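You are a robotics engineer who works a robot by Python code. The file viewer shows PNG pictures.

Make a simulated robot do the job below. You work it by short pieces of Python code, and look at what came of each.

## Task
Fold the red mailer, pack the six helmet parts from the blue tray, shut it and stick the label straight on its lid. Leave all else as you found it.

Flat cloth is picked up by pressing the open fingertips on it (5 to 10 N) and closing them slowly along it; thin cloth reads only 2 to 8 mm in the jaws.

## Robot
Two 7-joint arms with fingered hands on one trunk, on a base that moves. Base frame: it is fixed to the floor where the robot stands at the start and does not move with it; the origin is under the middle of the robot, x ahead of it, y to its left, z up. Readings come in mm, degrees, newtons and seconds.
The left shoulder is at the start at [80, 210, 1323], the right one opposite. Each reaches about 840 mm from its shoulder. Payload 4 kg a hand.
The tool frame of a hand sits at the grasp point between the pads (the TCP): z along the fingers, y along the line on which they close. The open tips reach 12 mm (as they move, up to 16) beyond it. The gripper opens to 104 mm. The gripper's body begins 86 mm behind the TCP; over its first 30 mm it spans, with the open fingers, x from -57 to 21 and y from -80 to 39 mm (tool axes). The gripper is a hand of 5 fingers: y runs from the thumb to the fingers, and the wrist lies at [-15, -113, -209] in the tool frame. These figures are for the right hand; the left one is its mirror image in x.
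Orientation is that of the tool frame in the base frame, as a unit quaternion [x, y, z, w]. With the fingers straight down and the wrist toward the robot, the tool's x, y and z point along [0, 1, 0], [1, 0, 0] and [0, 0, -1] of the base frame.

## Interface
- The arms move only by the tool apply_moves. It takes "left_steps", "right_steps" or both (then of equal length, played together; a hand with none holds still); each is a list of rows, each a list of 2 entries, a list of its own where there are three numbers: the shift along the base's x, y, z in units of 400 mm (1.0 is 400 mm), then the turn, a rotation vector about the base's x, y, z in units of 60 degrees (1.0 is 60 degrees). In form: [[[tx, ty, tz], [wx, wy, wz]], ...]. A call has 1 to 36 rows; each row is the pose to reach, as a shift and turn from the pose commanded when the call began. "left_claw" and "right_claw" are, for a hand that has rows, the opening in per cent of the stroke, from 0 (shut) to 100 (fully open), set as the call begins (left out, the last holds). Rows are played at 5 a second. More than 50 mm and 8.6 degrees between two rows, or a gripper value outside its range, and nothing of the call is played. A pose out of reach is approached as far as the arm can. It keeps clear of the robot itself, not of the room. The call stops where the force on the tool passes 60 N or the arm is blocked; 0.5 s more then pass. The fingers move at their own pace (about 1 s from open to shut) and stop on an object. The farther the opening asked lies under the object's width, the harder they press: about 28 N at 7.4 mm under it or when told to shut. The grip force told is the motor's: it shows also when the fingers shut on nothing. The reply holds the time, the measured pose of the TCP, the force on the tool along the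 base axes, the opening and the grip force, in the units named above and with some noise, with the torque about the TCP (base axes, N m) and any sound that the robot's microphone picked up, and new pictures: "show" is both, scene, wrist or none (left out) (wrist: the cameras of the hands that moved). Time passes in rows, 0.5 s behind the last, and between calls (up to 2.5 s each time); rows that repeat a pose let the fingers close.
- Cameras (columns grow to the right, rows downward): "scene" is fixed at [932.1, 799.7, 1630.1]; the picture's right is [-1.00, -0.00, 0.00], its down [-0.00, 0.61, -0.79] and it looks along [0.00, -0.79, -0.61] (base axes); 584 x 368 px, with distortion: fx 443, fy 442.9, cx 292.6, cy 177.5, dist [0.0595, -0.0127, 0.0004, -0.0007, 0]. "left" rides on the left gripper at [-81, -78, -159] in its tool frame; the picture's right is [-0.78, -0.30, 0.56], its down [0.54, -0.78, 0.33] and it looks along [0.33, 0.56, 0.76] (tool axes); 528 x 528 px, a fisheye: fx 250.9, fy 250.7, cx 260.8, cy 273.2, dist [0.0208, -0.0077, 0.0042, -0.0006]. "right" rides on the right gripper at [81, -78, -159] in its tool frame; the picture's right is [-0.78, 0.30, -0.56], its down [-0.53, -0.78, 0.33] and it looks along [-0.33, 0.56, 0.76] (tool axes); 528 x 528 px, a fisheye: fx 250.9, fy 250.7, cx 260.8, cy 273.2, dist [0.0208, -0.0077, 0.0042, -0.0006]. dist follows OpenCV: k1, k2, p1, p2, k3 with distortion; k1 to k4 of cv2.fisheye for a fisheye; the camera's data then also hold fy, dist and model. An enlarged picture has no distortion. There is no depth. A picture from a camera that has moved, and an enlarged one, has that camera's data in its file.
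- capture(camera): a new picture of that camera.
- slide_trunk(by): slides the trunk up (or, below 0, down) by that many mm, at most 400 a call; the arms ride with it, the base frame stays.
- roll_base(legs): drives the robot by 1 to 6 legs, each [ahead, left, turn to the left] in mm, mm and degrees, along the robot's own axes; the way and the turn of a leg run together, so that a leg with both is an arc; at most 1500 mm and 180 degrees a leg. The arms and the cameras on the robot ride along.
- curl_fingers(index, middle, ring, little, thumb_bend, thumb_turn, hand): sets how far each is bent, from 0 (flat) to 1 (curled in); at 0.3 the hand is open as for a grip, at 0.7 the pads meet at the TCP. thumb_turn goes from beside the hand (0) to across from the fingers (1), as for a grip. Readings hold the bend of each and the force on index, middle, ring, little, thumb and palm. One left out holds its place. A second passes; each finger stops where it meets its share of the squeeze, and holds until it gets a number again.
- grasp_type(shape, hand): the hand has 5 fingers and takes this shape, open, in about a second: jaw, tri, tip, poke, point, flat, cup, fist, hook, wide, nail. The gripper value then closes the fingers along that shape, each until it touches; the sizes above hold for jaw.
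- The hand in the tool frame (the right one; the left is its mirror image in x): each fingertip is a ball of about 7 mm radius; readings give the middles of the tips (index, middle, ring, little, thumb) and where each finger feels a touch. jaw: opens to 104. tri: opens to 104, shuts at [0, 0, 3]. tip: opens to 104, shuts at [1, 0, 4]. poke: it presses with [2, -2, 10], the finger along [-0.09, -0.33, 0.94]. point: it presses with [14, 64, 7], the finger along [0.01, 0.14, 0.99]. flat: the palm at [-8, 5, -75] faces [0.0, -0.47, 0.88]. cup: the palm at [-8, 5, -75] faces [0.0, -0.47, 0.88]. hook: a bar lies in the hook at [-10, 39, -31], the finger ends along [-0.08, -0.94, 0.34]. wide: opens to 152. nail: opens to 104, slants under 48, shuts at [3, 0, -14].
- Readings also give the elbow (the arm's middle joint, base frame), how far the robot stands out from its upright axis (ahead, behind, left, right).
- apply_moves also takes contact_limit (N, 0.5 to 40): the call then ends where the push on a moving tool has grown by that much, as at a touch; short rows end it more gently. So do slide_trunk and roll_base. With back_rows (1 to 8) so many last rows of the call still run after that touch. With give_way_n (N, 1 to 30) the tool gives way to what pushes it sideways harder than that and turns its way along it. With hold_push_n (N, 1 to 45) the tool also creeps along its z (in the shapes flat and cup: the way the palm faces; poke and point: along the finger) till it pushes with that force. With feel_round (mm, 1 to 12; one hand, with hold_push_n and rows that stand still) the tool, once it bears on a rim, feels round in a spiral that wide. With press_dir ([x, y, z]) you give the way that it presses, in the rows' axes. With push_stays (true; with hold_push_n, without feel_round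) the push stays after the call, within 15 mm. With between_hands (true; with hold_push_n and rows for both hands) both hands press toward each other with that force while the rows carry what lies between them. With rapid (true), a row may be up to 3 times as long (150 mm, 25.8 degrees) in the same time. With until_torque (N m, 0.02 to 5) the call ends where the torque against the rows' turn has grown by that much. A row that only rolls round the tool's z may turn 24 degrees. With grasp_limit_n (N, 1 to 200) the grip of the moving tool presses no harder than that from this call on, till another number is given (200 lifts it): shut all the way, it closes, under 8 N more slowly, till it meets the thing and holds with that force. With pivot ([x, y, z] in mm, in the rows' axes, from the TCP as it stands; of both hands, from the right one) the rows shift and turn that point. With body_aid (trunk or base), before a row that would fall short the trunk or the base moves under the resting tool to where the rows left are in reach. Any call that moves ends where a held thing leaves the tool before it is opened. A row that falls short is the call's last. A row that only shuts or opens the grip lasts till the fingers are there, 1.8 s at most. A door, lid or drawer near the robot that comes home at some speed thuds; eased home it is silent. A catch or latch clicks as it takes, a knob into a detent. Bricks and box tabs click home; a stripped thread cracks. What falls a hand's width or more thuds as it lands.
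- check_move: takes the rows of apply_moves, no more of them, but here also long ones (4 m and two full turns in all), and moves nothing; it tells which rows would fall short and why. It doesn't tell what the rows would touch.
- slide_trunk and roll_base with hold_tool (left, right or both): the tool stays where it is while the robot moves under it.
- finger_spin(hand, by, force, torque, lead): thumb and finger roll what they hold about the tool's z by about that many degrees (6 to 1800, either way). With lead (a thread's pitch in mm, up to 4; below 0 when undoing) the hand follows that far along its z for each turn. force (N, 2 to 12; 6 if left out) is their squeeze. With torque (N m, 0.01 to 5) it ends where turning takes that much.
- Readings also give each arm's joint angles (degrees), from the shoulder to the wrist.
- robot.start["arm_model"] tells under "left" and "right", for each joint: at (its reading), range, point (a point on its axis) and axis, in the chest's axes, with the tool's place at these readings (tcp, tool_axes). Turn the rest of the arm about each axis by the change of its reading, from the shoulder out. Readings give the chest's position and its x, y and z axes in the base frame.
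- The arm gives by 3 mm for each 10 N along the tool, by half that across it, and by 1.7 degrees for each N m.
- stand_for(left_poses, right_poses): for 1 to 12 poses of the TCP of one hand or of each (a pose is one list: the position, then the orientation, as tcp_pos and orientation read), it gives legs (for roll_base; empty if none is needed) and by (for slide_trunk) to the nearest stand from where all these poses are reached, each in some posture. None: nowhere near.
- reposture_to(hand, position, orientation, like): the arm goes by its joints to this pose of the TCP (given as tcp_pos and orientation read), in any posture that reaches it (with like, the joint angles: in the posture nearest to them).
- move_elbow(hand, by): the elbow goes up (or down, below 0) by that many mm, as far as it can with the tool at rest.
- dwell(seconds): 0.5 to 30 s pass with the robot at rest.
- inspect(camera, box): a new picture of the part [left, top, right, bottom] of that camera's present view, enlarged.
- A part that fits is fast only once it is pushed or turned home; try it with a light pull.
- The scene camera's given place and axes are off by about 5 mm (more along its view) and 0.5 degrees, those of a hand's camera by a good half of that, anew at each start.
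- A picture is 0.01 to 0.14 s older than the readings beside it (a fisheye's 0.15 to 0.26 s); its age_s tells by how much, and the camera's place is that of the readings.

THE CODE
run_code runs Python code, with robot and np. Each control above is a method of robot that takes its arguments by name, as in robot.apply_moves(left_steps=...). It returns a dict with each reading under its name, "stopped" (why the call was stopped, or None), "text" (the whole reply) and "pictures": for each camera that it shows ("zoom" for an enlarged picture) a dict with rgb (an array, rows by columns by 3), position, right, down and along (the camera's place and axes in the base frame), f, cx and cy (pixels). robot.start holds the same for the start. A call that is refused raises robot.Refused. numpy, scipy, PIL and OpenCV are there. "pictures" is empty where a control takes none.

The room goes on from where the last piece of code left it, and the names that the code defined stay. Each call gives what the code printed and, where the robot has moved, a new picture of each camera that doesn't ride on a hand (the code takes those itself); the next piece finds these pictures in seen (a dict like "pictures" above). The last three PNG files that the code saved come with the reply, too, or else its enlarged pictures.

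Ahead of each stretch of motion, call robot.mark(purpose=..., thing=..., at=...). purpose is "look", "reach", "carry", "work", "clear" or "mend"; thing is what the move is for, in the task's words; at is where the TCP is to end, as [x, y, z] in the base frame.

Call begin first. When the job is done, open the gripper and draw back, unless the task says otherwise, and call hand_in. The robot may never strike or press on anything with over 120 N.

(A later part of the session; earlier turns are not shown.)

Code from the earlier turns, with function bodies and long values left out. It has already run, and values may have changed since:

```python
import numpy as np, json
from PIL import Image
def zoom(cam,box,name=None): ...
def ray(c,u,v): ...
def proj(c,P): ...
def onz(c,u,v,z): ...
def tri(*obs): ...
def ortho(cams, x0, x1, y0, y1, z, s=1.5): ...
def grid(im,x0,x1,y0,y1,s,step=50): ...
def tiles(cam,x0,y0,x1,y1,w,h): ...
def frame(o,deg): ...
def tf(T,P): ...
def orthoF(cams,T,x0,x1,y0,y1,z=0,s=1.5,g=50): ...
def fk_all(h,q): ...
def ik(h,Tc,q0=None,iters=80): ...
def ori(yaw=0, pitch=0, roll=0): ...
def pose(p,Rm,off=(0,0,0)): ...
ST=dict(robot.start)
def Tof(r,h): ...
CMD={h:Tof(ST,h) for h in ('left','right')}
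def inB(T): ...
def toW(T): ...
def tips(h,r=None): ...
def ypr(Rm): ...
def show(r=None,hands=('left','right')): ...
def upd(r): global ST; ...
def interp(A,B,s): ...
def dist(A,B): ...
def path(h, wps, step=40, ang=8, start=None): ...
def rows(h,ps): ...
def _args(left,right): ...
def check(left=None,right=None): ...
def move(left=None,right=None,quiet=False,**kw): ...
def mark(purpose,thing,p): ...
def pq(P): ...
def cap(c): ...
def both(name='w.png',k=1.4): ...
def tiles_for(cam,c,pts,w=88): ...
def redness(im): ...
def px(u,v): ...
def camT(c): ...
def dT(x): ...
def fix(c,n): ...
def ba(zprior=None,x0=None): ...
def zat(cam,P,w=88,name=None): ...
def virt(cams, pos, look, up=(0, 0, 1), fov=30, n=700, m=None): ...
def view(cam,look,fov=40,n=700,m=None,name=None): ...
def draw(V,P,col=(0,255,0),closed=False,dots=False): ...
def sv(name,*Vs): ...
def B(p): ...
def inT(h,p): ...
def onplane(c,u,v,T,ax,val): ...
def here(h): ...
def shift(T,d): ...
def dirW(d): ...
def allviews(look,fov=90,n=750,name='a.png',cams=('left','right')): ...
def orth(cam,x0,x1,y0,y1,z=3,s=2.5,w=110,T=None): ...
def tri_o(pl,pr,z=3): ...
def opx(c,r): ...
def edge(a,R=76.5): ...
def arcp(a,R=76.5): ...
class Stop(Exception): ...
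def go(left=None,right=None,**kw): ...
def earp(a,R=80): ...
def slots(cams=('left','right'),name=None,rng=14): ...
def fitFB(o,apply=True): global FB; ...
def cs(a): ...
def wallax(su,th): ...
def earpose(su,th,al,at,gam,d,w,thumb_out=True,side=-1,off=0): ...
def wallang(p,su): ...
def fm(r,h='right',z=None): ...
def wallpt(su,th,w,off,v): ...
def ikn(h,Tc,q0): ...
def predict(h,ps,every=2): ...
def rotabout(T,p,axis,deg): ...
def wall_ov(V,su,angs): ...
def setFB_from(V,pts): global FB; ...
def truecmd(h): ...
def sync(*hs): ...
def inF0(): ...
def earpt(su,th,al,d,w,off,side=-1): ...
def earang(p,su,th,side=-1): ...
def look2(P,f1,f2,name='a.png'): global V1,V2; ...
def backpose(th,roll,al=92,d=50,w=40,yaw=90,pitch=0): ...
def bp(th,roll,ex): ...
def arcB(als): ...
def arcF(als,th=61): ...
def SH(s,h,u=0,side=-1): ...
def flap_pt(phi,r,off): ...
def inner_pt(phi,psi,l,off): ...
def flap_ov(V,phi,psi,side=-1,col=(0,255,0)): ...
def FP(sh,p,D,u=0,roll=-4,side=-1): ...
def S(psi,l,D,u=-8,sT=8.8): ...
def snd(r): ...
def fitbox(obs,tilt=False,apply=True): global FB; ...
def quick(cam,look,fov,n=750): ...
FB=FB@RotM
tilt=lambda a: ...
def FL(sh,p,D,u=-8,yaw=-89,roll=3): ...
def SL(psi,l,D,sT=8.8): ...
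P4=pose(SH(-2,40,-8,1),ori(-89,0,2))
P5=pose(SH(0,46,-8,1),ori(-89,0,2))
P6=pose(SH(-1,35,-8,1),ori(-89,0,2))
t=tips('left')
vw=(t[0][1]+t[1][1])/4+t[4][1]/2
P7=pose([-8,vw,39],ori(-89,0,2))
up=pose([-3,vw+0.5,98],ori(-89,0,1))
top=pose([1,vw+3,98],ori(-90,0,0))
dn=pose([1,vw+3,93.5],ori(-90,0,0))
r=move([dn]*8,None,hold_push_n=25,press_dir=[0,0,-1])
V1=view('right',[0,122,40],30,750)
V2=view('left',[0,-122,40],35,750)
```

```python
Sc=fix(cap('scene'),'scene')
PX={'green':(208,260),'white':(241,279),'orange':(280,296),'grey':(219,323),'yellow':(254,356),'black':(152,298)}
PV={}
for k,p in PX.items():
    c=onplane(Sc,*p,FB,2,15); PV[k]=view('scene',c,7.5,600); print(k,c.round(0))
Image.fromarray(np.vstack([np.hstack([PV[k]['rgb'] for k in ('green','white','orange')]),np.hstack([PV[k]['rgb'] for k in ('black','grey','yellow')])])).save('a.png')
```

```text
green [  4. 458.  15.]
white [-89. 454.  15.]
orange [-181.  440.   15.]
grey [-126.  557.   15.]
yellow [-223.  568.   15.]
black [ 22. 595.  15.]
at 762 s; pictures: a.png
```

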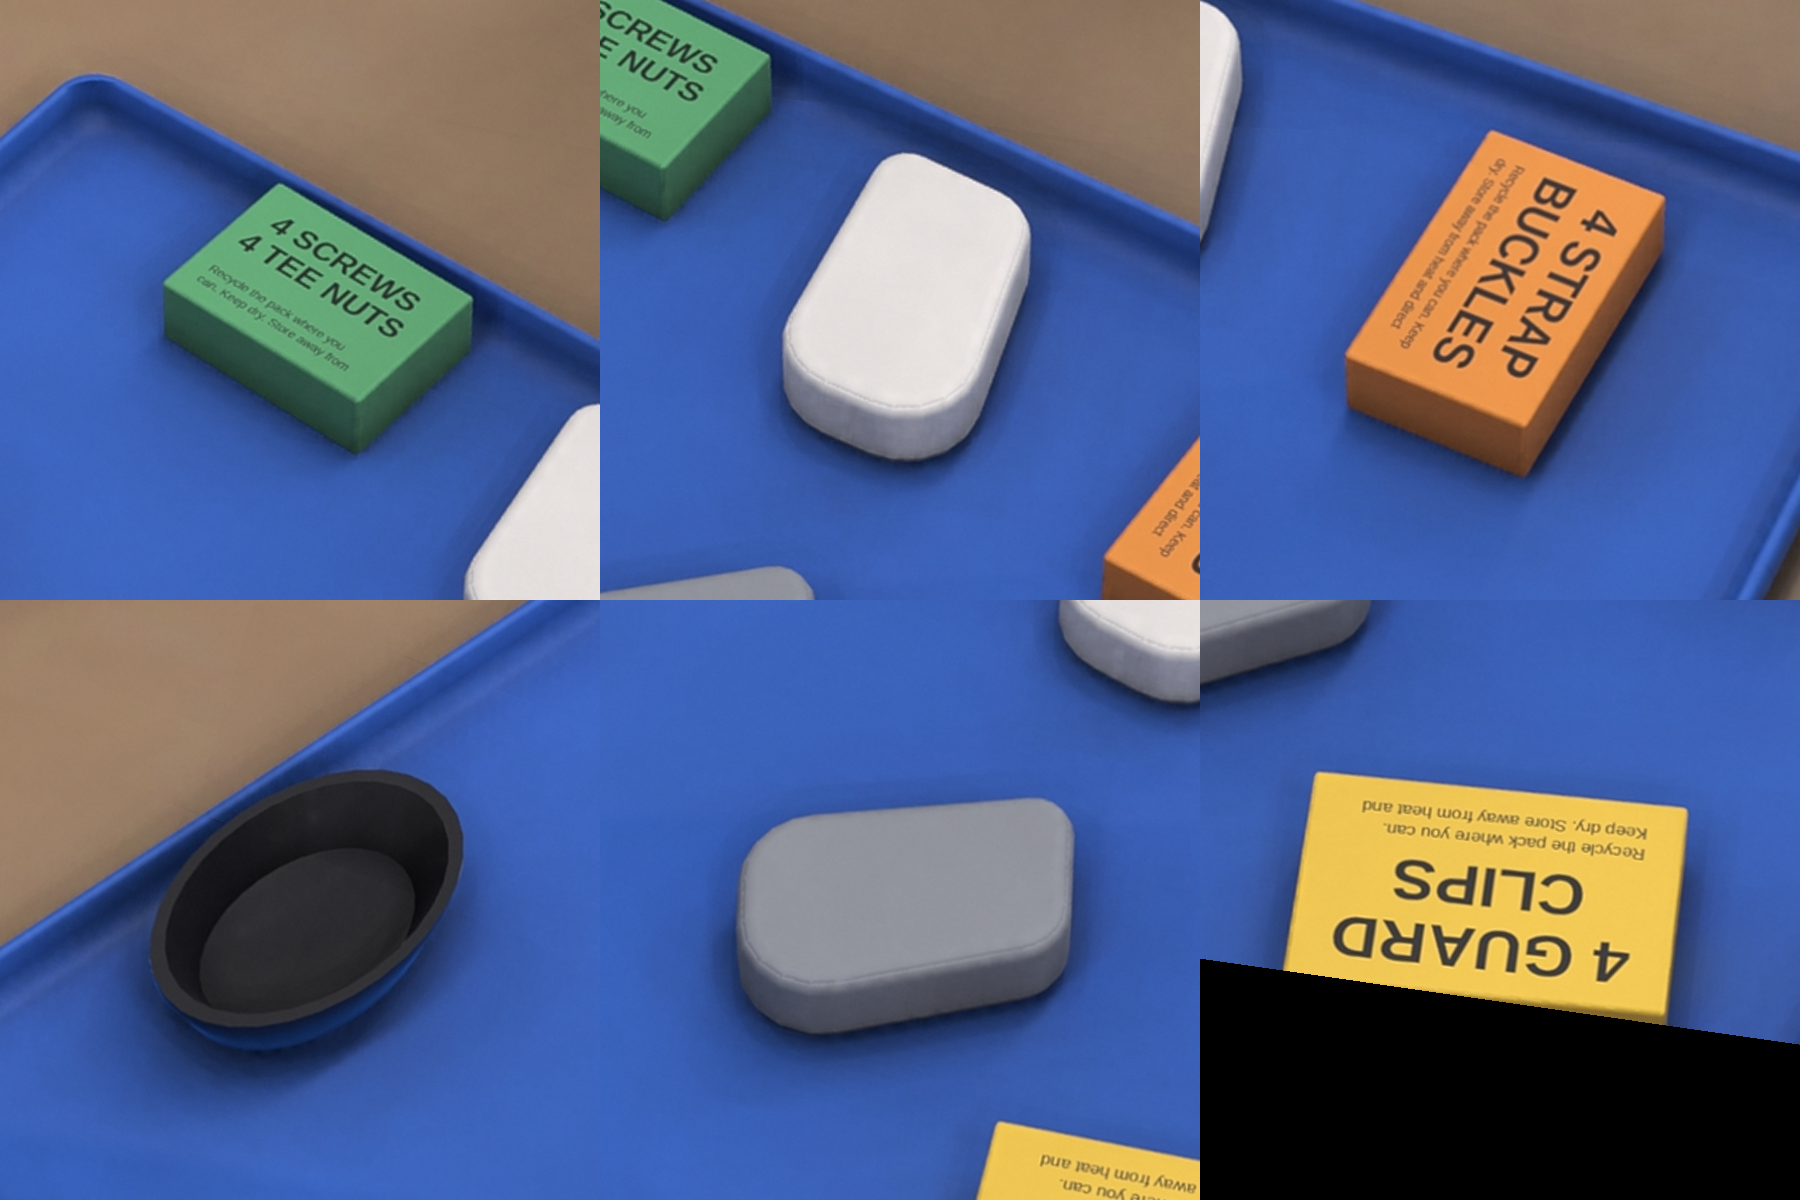

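```python
def height(V,top,bot,h0=3):
    b=onplane(V,*bot,FB,2,h0)
    hs=np.arange(0,50,0.25); d=[np.linalg.norm(onplane(V,*top,FB,2,h)[:2]-b[:2]) for h in hs]; return hs[int(np.argmin(d))]
print('green',height(PV['green'],(360,402),(358,453)),'orange',height(PV['orange'],(327,427),(326,477)),'white',height(PV['white'],(300,408),(300,461)),'grey',height(PV['grey'],(220,382),(220,434)))
def orthoV(V,c,h,half=60,s=5):
    return orthoF([V],FB,c[0]-half,c[0]+half,c[1]-half,c[1]+half,h,s,20)
HT={'green':22,'orange':22,'white':22,'grey':22,'yellow':22,'black':28}
ims={}
for k,p in PX.items():
    c=(onplane(Sc,*p,FB,2,15)/10).round(0)*10; ims[k]=orthoV(PV[k],c,HT[k]); print(k,c)
Image.fromarray(np.vstack([np.hstack([ims[k] for k in ('green','white','orange')]),np.hstack([ims[k] for k in ('black','grey','yellow')])])).save('a.png')
```

```text
green 19.5 orange 20.0 white 20.5 grey 21.0
green [  0. 460.  20.]
white [-90. 450.  20.]
orange [-180.  440.   20.]
grey [-130.  560.   20.]
yellow [-220.  570.   20.]
black [ 20. 590.  10.]
at 762 s; pictures: a.png
```

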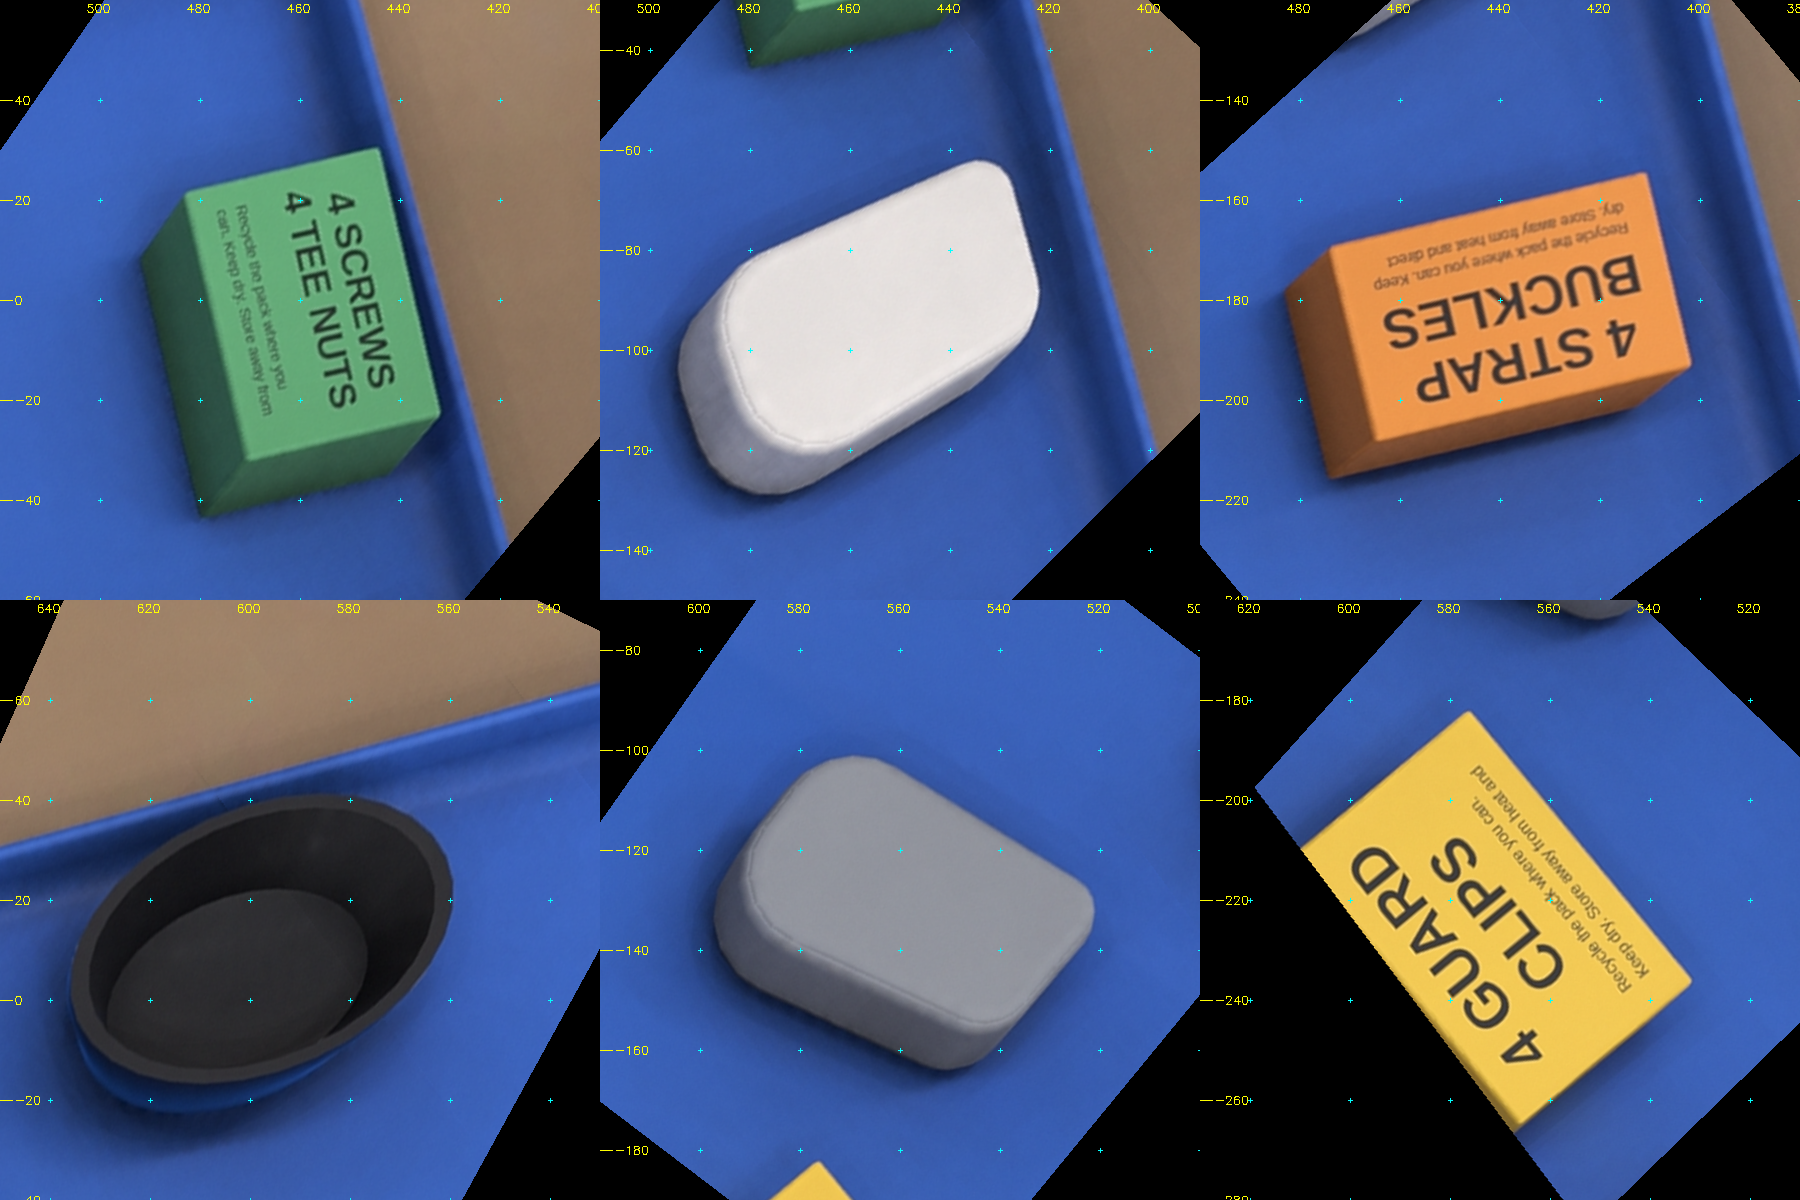

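```python
FT=FB.copy()   # tray coordinates stay fixed from here on
PART={'orange':(-181,438,13,40,65),'white':(-91,454,25,43,66),'yellow':(-223.5,571.5,-51,45,70),'black':(12,598,20,53,79),'grey':(-128,556,-29,44,68),'green':(-1,457.5,12.7,55,40)}
def gpose(k,h,xo=4,dyaw=0):
    u,v,yw,W,L=PART[k]; return np.linalg.inv(FB)@FT@pose([u,v,h],ori(yw+dyaw,0,0),[xo,0,0])
sync(); C=inB(CMD['left'])
hv=gpose('orange',70)
pl=path('left',[(pose([-4,136,104],ori(-88,0,0)),25),pose([-60,250,125],ori(-50,0,0)),pose([-150,390,112],ori(0,0,0)),hv],step=45,ang=8.4)
check(pl,None); predict('left',pl,4)
mark('reach','orange carton of strap buckles',gpose('orange',18))
r=go(pl[:2],None); r=go(pl[2:],None,left_claw=62)
def partov(V,k,h=22,col=(0,255,0)):
    u,v,yw,W,L=PART[k]; T=np.linalg.inv(FB)@FT@frame([u,v,h],yw); draw(V,[tf(T,np.array([a*W/2,b*L/2,0.])) for a,b in ((1,1),(1,-1),(-1,-1),(-1,1))],col,closed=True)
V1=view('left',[-140,480,20],75,900); V2=view('right',[0,122,40],32,900)
for k in PART: partov(V1,k,28 if k=='black' else 22)
sv('a.png',V1,V2)
```

```text
every row is in reach
left fingertips at the last pose, as now bent (base frame): [[958.0, 225.0, 946.0], [967.0, 241.0, 945.0], [975.0, 255.0, 948.0], [983.0, 269.0, 960.0], [960.0, 234.0, 949.0]]
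3 [  26.   16.  -19.  105.   45. -108.  -64.] elbow [-294.  262.  154.] wrist [-46. 294. 322.] 0.0
7 [  39.    4.   -9.  120.   39. -109.  -58.] elbow [-347.  229.  147.] wrist [-150.  360.  332.] 0.0
11 [  52.   -5.    4.  126.   35. -103.  -54.] elbow [-371.  187.  150.] wrist [-245.  398.  323.] 0.0
14 [ 59.  -9.  11. 120.  33. -90. -54.] elbow [-375.  162.  155.] wrist [-294.  423.  279.] 0.0
t 763.1 stopped: None []
  left tcp [ -3.9 134.  105.6] ypr [-87.9  -0.5  -0.2] F [-0.9 -0.6 -0.3] gap 0.0 grip 28.4 ff [0.0, 0.0, 0.1, 0.0, 0.0, 0.0] q [18.3, 23.5, -23.7, 95.0, 48.6, -107.1, -68.5]
t 766.3 stopped: None []
  left tcp [-177.7  434.2   71.9] ypr [13.7 -0.4 -0.3] F [ 1.  -0.1  0.1] gap 63.7 grip 0.0 ff [0.0, 0.0, 0.1, 0.0, 0.0, 0.1] q [56.6, -9.3, 12.9, 120.2, 32.9, -90.0, -52.5]
at 766 s; pictures: scene, a.png
```

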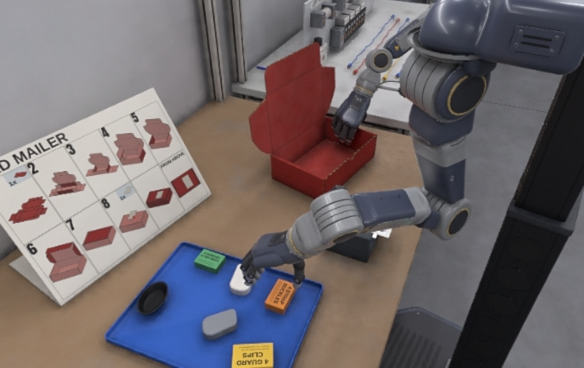

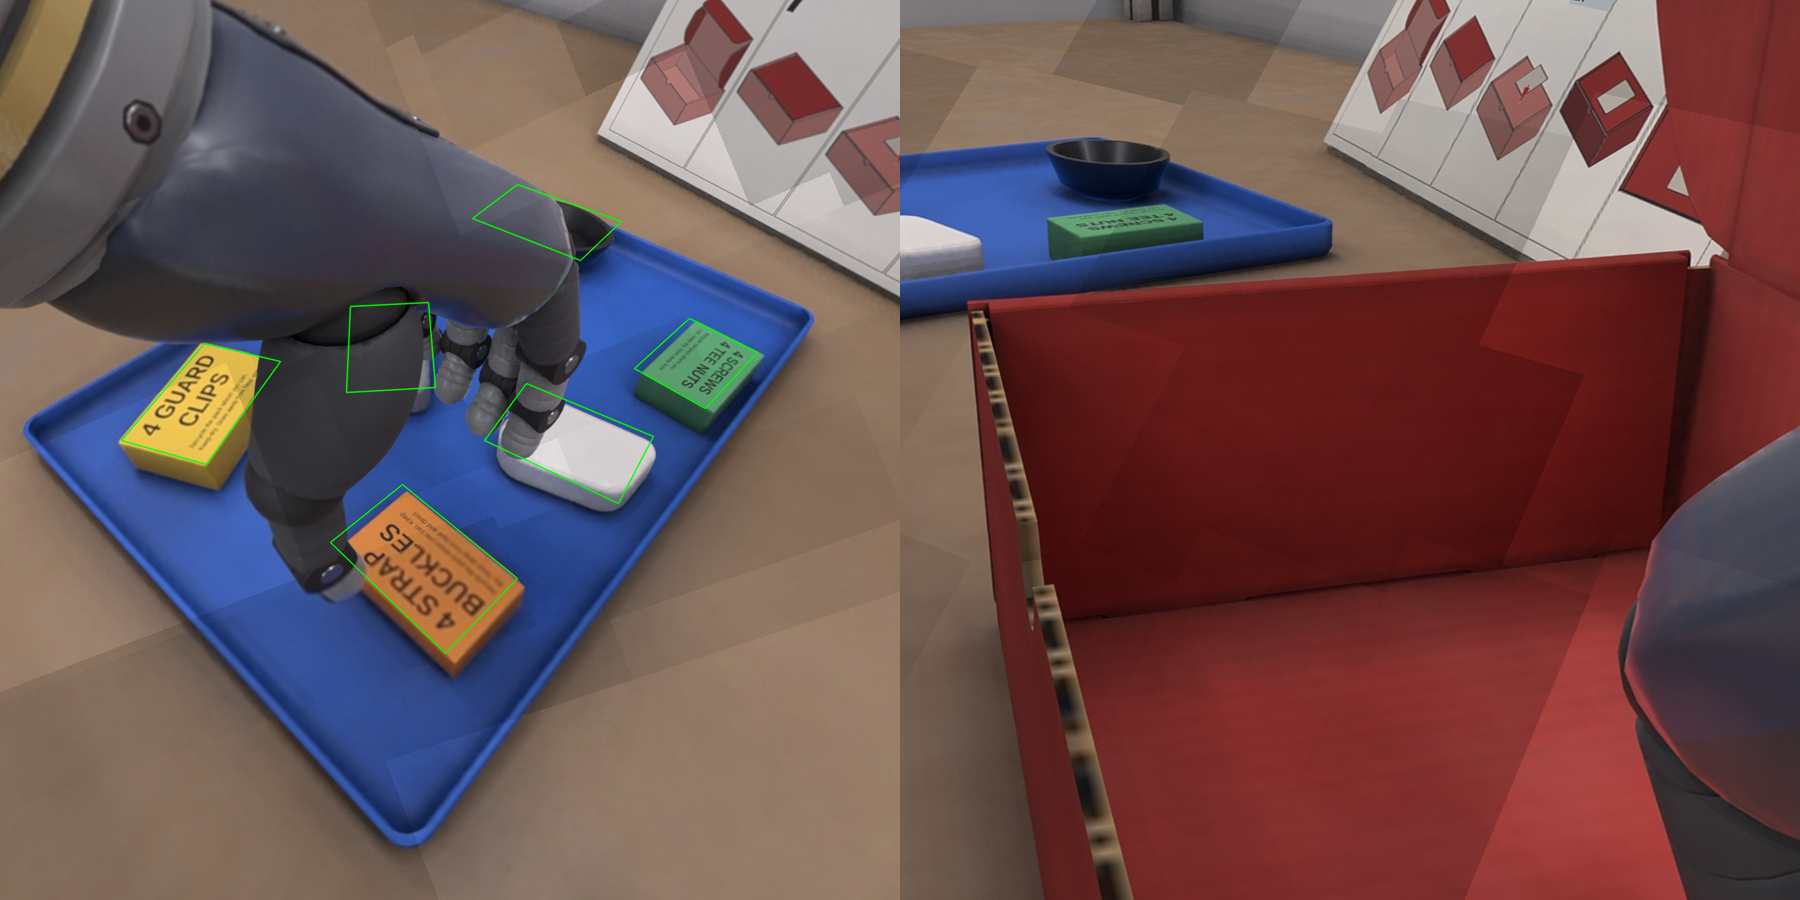

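```python
r=upd(robot.dwell(seconds=0.5))
V1=view('left',[-140,480,20],75,900)
for k in PART: partov(V1,k,28 if k=='black' else 22)
sv('a.png',V1)
for a,b in (((292,130),(525,587)),((465,197),(455,663)),((146,354),(407,492))):
    p,e=tri((PV['orange'],*a),(V1,*b)); print(B(p).round(1),e)
```

```text
[-152.   407.6   17.1] [0.2, 0.2]
[-191.   398.3   16.7] [0.2, 0.2]
[-167.8  471.6   18.2] [0.2, 0.2]
at 767 s; pictures: scene, a.png
```

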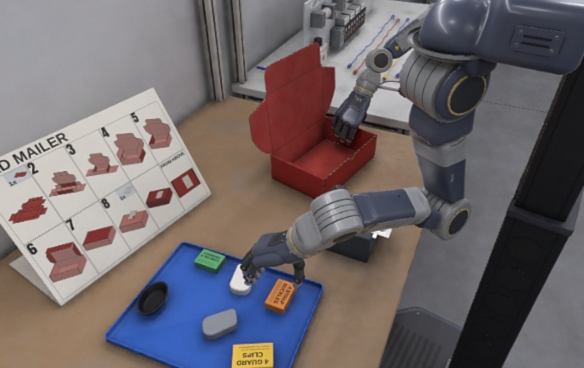

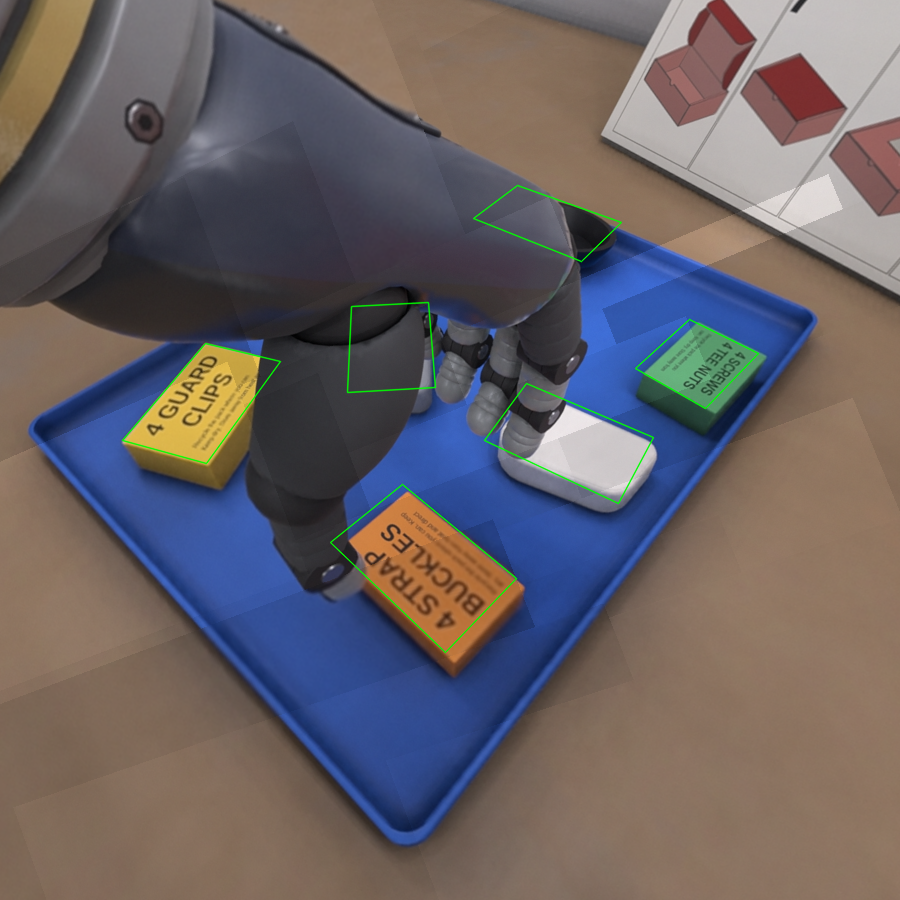

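```python
PART.update(orange=(-179,435,13,40,65),white=(-89.5,451.5,25,43,66),green=(1.5,454.5,12.7,55,40),grey=(-126.5,554.5,-29,44,68),black=(14,596,20,53,79))
G=gpose('orange',15.5)
sync('right'); C=inB(CMD['right']); t=tips('right'); vw=(t[0][1]+t[1][1])/4+t[4][1]/2; print(C[:3,3],ypr(C[:3,:3]),vw)
M=inB(Tof(ST,'right')); A=shift(M,[0,0,0.5])
pl=path('left',[(G,15)])
r=go(pl,[interp(C,A,.5),A]); print(tips('left'))
up=pose([-1,vw-0.5,98],ori(90,0,-2))
r=go([G]*3,[A,A,pose([-1,vw,36],ori(95,-3,-11))],left_claw=0,right_claw=30,grasp_limit_n=10); print(tips('left'))
o=np.mean([fm(upd(robot.dwell(seconds=0.5)),'left')],0); print(o)
V1=view('left',[-179,435,15],50,750); V2=view('right',[-20,-125,60],70,750); draw(V2,[[-84,-132.5,79],[84,-132.5,79],[84,-123.5,79],[-84,-123.5,79]],closed=True); sv('a.png',V1,V2)
```

```text
[  -1.  -125.7   26.2] [ 99.1  -6.  -14. ] -127.12021770568755
!! off left 4.5 0.5
t 768.0 stopped: None []
  left tcp [-175.8  431.    19.3] ypr [13.5 -0.2 -0. ] F [1.5 0.9 3.5] gap 63.2 grip 0.1 ff [0.1, 3.3, 0.1, 0.0, 0.1, 0.0] q [55.7, -14.2, 12.1, 112.6, 34.0, -78.5, -57.8]
  right tcp [  -0.8 -124.3   32.1] ypr [ 99.9  -5.2 -12.9] F [0.4 0.5 1.3] gap 2.8 grip 28.2 ff [18.2, 4.0, 2.7, 0.0, 24.7, 0.1] q [56.4, 79.9, -125.7, 98.8, -78.5, 29.2, 108.5]
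[[-135.6  434.2   14.6]
 [-141.6  451.3   14.8]
 [-144.2  468.4   19.6]
 [-145.3  481.3   31. ]
 [-214.2  421.9   17. ]]
!! off left 4.0 0.5
t 770.1 stopped: None []
  left tcp [-175.8  430.8   18.8] ypr [13.5  0.  -0.2] F [1.2 0.1 3.8] gap 35.8 grip 9.9 ff [9.1, 1.8, 1.0, 0.1, 7.6, 0.1] q [55.8, -14.2, 12.1, 112.6, 34.1, -78.4, -57.9]
  right tcp [  -0.9 -128.2   36. ] ypr [ 96.   -3.2 -10.4] F [0.1 0.1 0.1] gap 31.2 grip 0.0 ff [0.1, 0.0, 0.0, 0.1, 0.0, 0.0] q [58.4, 79.2, -124.4, 98.0, -74.8, 31.0, 108.0]
[[-151.9  429.2   14.8]
 [-155.3  446.8   14.7]
 [-159.7  462.3   18.5]
 [-143.3  481.5   31.1]
 [-202.3  424.4   16. ]]
[ 0.8 -0.   3.7]
at 771 s; pictures: scene, a.png
```

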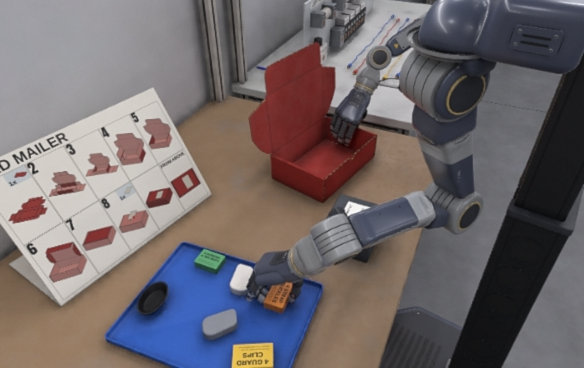

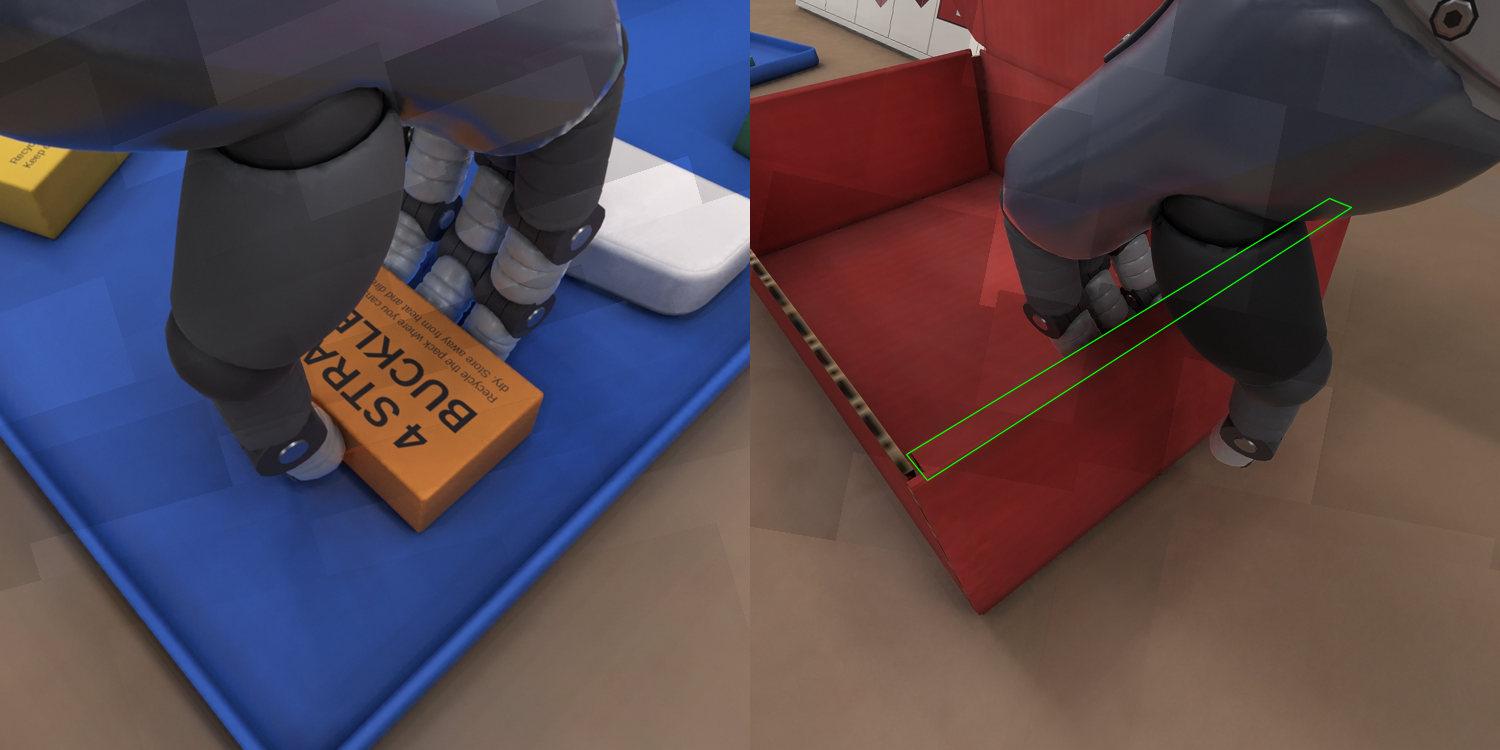

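```python
def pdown(h): return pose([0,-125.6,h],ori(90,-3,0))
mark('carry','orange carton of strap buckles',pose([-8,-74,17],ori(0,0,0)))
pl=path('left',[(shift(G,[0,0,14]),14),(shift(G,[6,-12,70]),30),pose([-120,330,118],ori(8,0,0)),pose([-70,235,122],ori(4,0,0))],step=45)
pr=path('right',[(pdown(98),22)])
r=go(pl[:4],pr); print(r['left_finger_gap'])
pr=[pdown(98),pdown(96),pdown(91),pdown(86),pdown(81),pdown(79),pdown(79)]
r=go(pl[4:],pr,right_claw=0,grasp_limit_n=20); snd(r); print(tips('right'),r.get('right_touch'))
r=upd(robot.dwell(seconds=1.0)); print(fm(r,'left'))
V1=view('left',[0,-122,20],22,750); V2=view('scene',[20,-122,30],9,750); sv('a.png',V1,V2)
```

```text
t 772.5 stopped: None []
  left tcp [-153.2  389.8   94.4] ypr [11.9 -0.3 -0.5] F [0.7 0.6 0.3] gap 35.2 grip 10.2 ff [5.9, 2.2, 0.6, 0.0, 8.7, 0.0] q [54.3, -13.2, 5.5, 128.0, 29.4, -89.8, -44.5]
  right tcp [   1.5 -124.8   99.1] ypr [90.8 -2.8  0.7] F [-0.5 -0.   0.3] gap 31.2 grip 0.1 ff [0.1, 0.0, 0.1, 0.0, 0.0, 0.0] q [55.8, 87.1, -116.4, 97.7, -62.5, 43.6, 116.2]
35.2
!! off right 6.7 1.2
t 775.0 stopped: None []
  left tcp [-69.6 234.  121.2] ypr [ 4.3 -0.1 -0.4] F [ 0.2  0.  -0.5] gap 33.6 grip 20.5 ff [10.9, 4.7, 2.5, 0.0, 18.1, 0.0] q [31.9, -14.5, -25.5, 133.8, -0.8, -84.0, -8.5]
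  right tcp [   1.1 -123.7   85.3] ypr [91.  -2.5  0.3] F [-0.7  0.8 15.4] gap 0.4 grip 4.9 ff [3.1, 3.4, 4.2, 0.0, 11.3, 0.1] q [55.4, 85.3, -117.8, 96.4, -63.3, 42.4, 114.7]
SOUND: []
[[  -5.3 -118.1   81. ]
 [  12.2 -119.5   81.3]
 [  28.9 -120.2   84. ]
 [  44.4 -119.4   97. ]
 [   1.2 -134.1   82.6]] [[6.3, 2.4, 7.4], [-11.0, 0.9, 5.8], [-28.7, -0.2, 6.3], None, [0.5, -7.1, 7.0]]
[-0.  -0.1 -0.5]
at 776 s; pictures: scene, a.png
```

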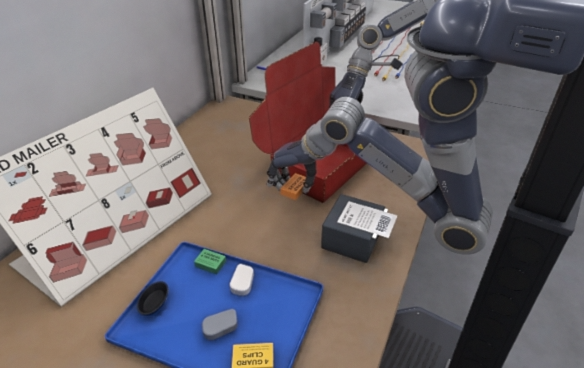

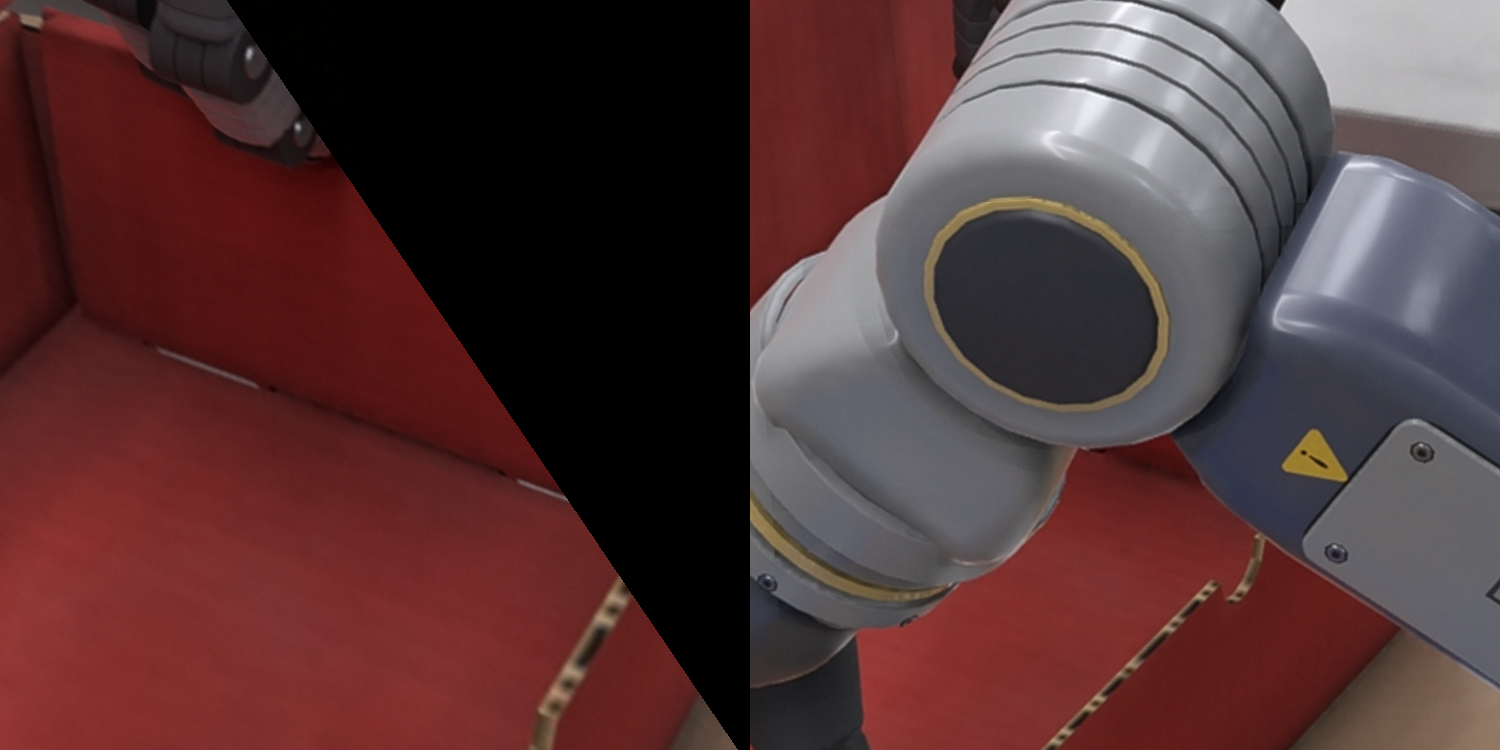

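```python
def pdown(h): return pose([1,-128,h],ori(90,-3,0))
mark('mend','top of the right wall (press the tabs fully home)',pdown(89))
r=go(None,[pdown(88),pdown(96),pdown(96),pdown(96),pdown(96)],right_claw=0,grasp_limit_n=28); print(tips('right'))
r=move(None,[pdown(94)]*9,hold_push_n=30,press_dir=[0,0,-1]); snd(r); print(tips('right'),r.get('right_touch'))
V1=view('left',[20,-122,30],22,750); sv('a.png',V1)
```

```text
t 777.5 stopped: None []
  right tcp [   3.4 -129.1   95.9] ypr [90.8 -2.6  0.7] F [ 0.3  0.4 -0.2] gap 0.1 grip 12.8 ff [0.1, 0.1, 0.0, 0.1, 0.0, 0.0] q [56.1, 86.8, -116.8, 97.2, -62.1, 43.7, 115.1]
[[  -2.7 -124.5   91.8]
 [  14.7 -125.4   92.8]
 [  30.9 -126.7   95.6]
 [  46.4 -122.7  107.2]
 [   3.3 -133.3   94.3]]
t 779.8 stopped: None []
  right tcp [   3.3 -125.3   90.2] ypr [90.7 -2.5  0.3] F [ 0.7 -0.2 24.4] gap 0.1 grip 5.3 ff [0.0, 8.4, 0.0, 0.0, 24.0, 0.0] q [55.5, 85.8, -117.4, 96.1, -62.5, 42.7, 114.5]
SOUND: []
[[  -2.8 -118.6   85.9]
 [  15.2 -124.1   88.4]
 [  30.  -123.3   89.8]
 [  46.3 -120.2  101.9]
 [   3.1 -127.2   89.8]] [None, [-5.7, -1.4, 6.3], None, None, [2.0, -1.7, 7.1]]
at 780 s; pictures: scene, a.png
```

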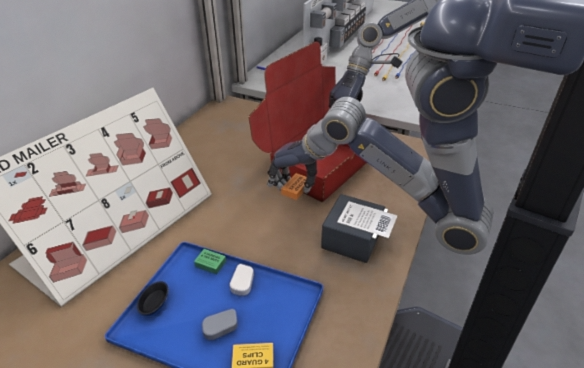

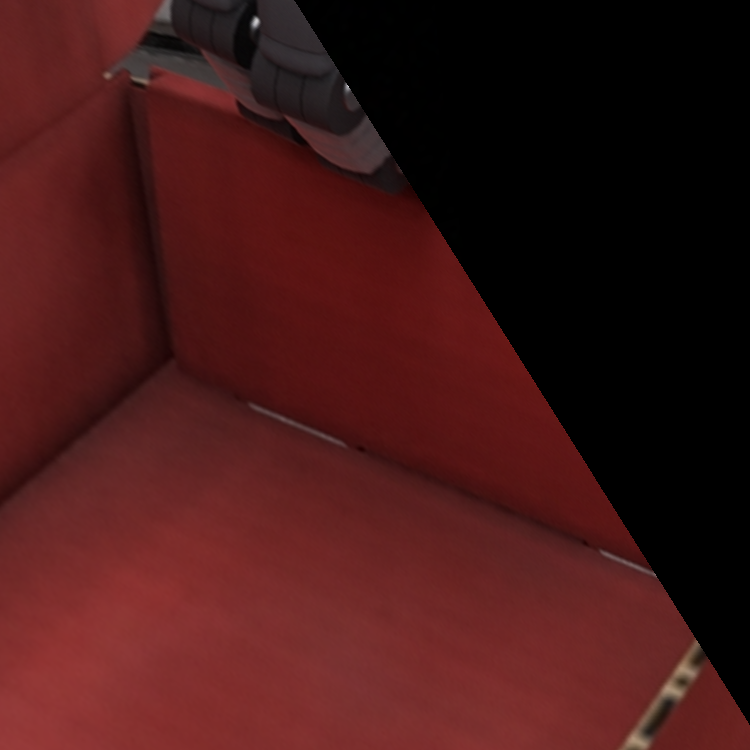

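```python
sync('right'); C=inB(CMD['right']); print(C[:3,3]); TH=np.array(ST['right_fingertips'][4]); print(TH)
Rq=ori(90,6,0)
a=pose([3,-126.5,93],ori(90,0,0),TH); b=pose([3,-124.3,92],Rq,TH)
r=go(None,[interp(C,a,0.6),a,b,b]); print(tips('right')[4])
r=move(None,[shift(b,[0,0,-2])]*10,hold_push_n=42,press_dir=[0,0,-1]); snd(r); print(tips('right'),r.get('right_touch'))
V1=view('left',[20,-122,30],22,750); V2=view('right',[-40,-125,75],50,750); sv('a.png',V1,V2)
```

```text
[   2.2 -128.8   76.8]
[ 0.3 -1.9  0.5]
t 781.8 stopped: None []
  right tcp [   3.3 -122.5   93.4] ypr [89.3  5.9  0.2] F [ 0.5 -0.4 -0.9] gap 0.1 grip 20.8 ff [0.0, 0.0, 0.1, 0.0, 0.0, 0.0] q [62.0, 80.0, -114.6, 95.3, -57.8, 44.9, 105.5]
[   3.1 -118.3   95.3]
t 784.3 stopped: None []
  right tcp [   2.4 -121.2   40.7] ypr [89.3  5.   0.1] F [-1.3  0.1 26.3] gap 0.1 grip 27.6 ff [0.0, 0.0, 0.0, 0.0, 24.6, 0.0] q [59.8, 73.9, -118.8, 89.2, -59.8, 41.8, 101.4]
SOUND: []
[[  -3.2 -122.9   38.9]
 [  15.3 -118.7   37.4]
 [  29.6 -121.8   43.3]
 [  44.7 -116.6   52.9]
 [   4.5 -112.2   44.5]] [None, None, None, None, [0.8, -27.3, -40.9]]
at 784 s; pictures: scene, a.png
```

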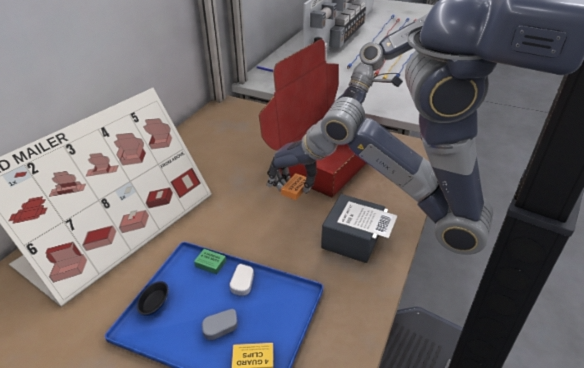

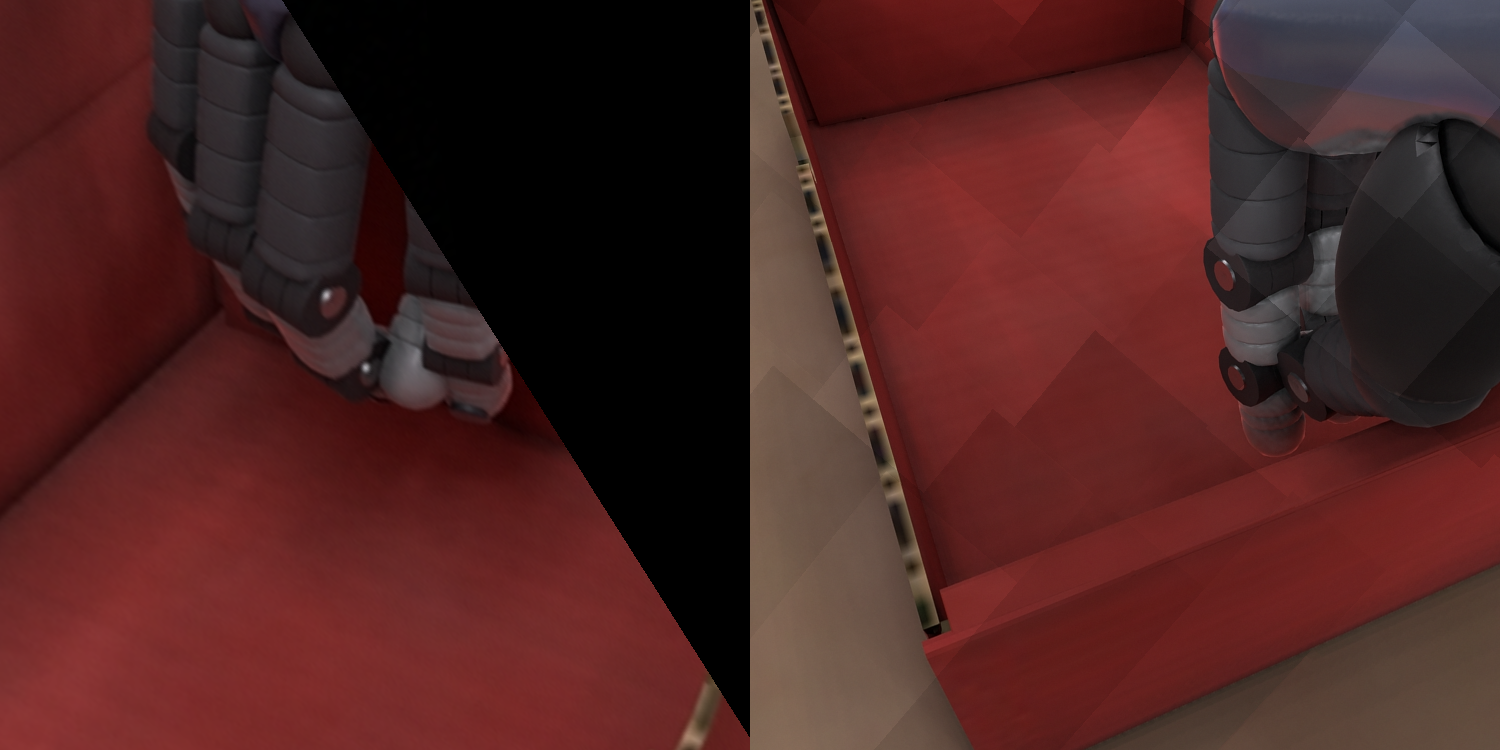

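```python
V1=view('left',[20,-100,20],50,900); V2=view('right',[0,-40,20],100,900); 
for V in (V1,V2): draw(V,[[-85.5,-132.5,79],[84,-132.5,79],[84,132.5,79],[-85.5,132.5,79]],closed=True)
sv('a.png',V1,V2)
V3=view('scene',[0,-20,60],24,1100,750); sv('b.png',V3)
```

```text
at 784 s; pictures: a.png, b.png
```

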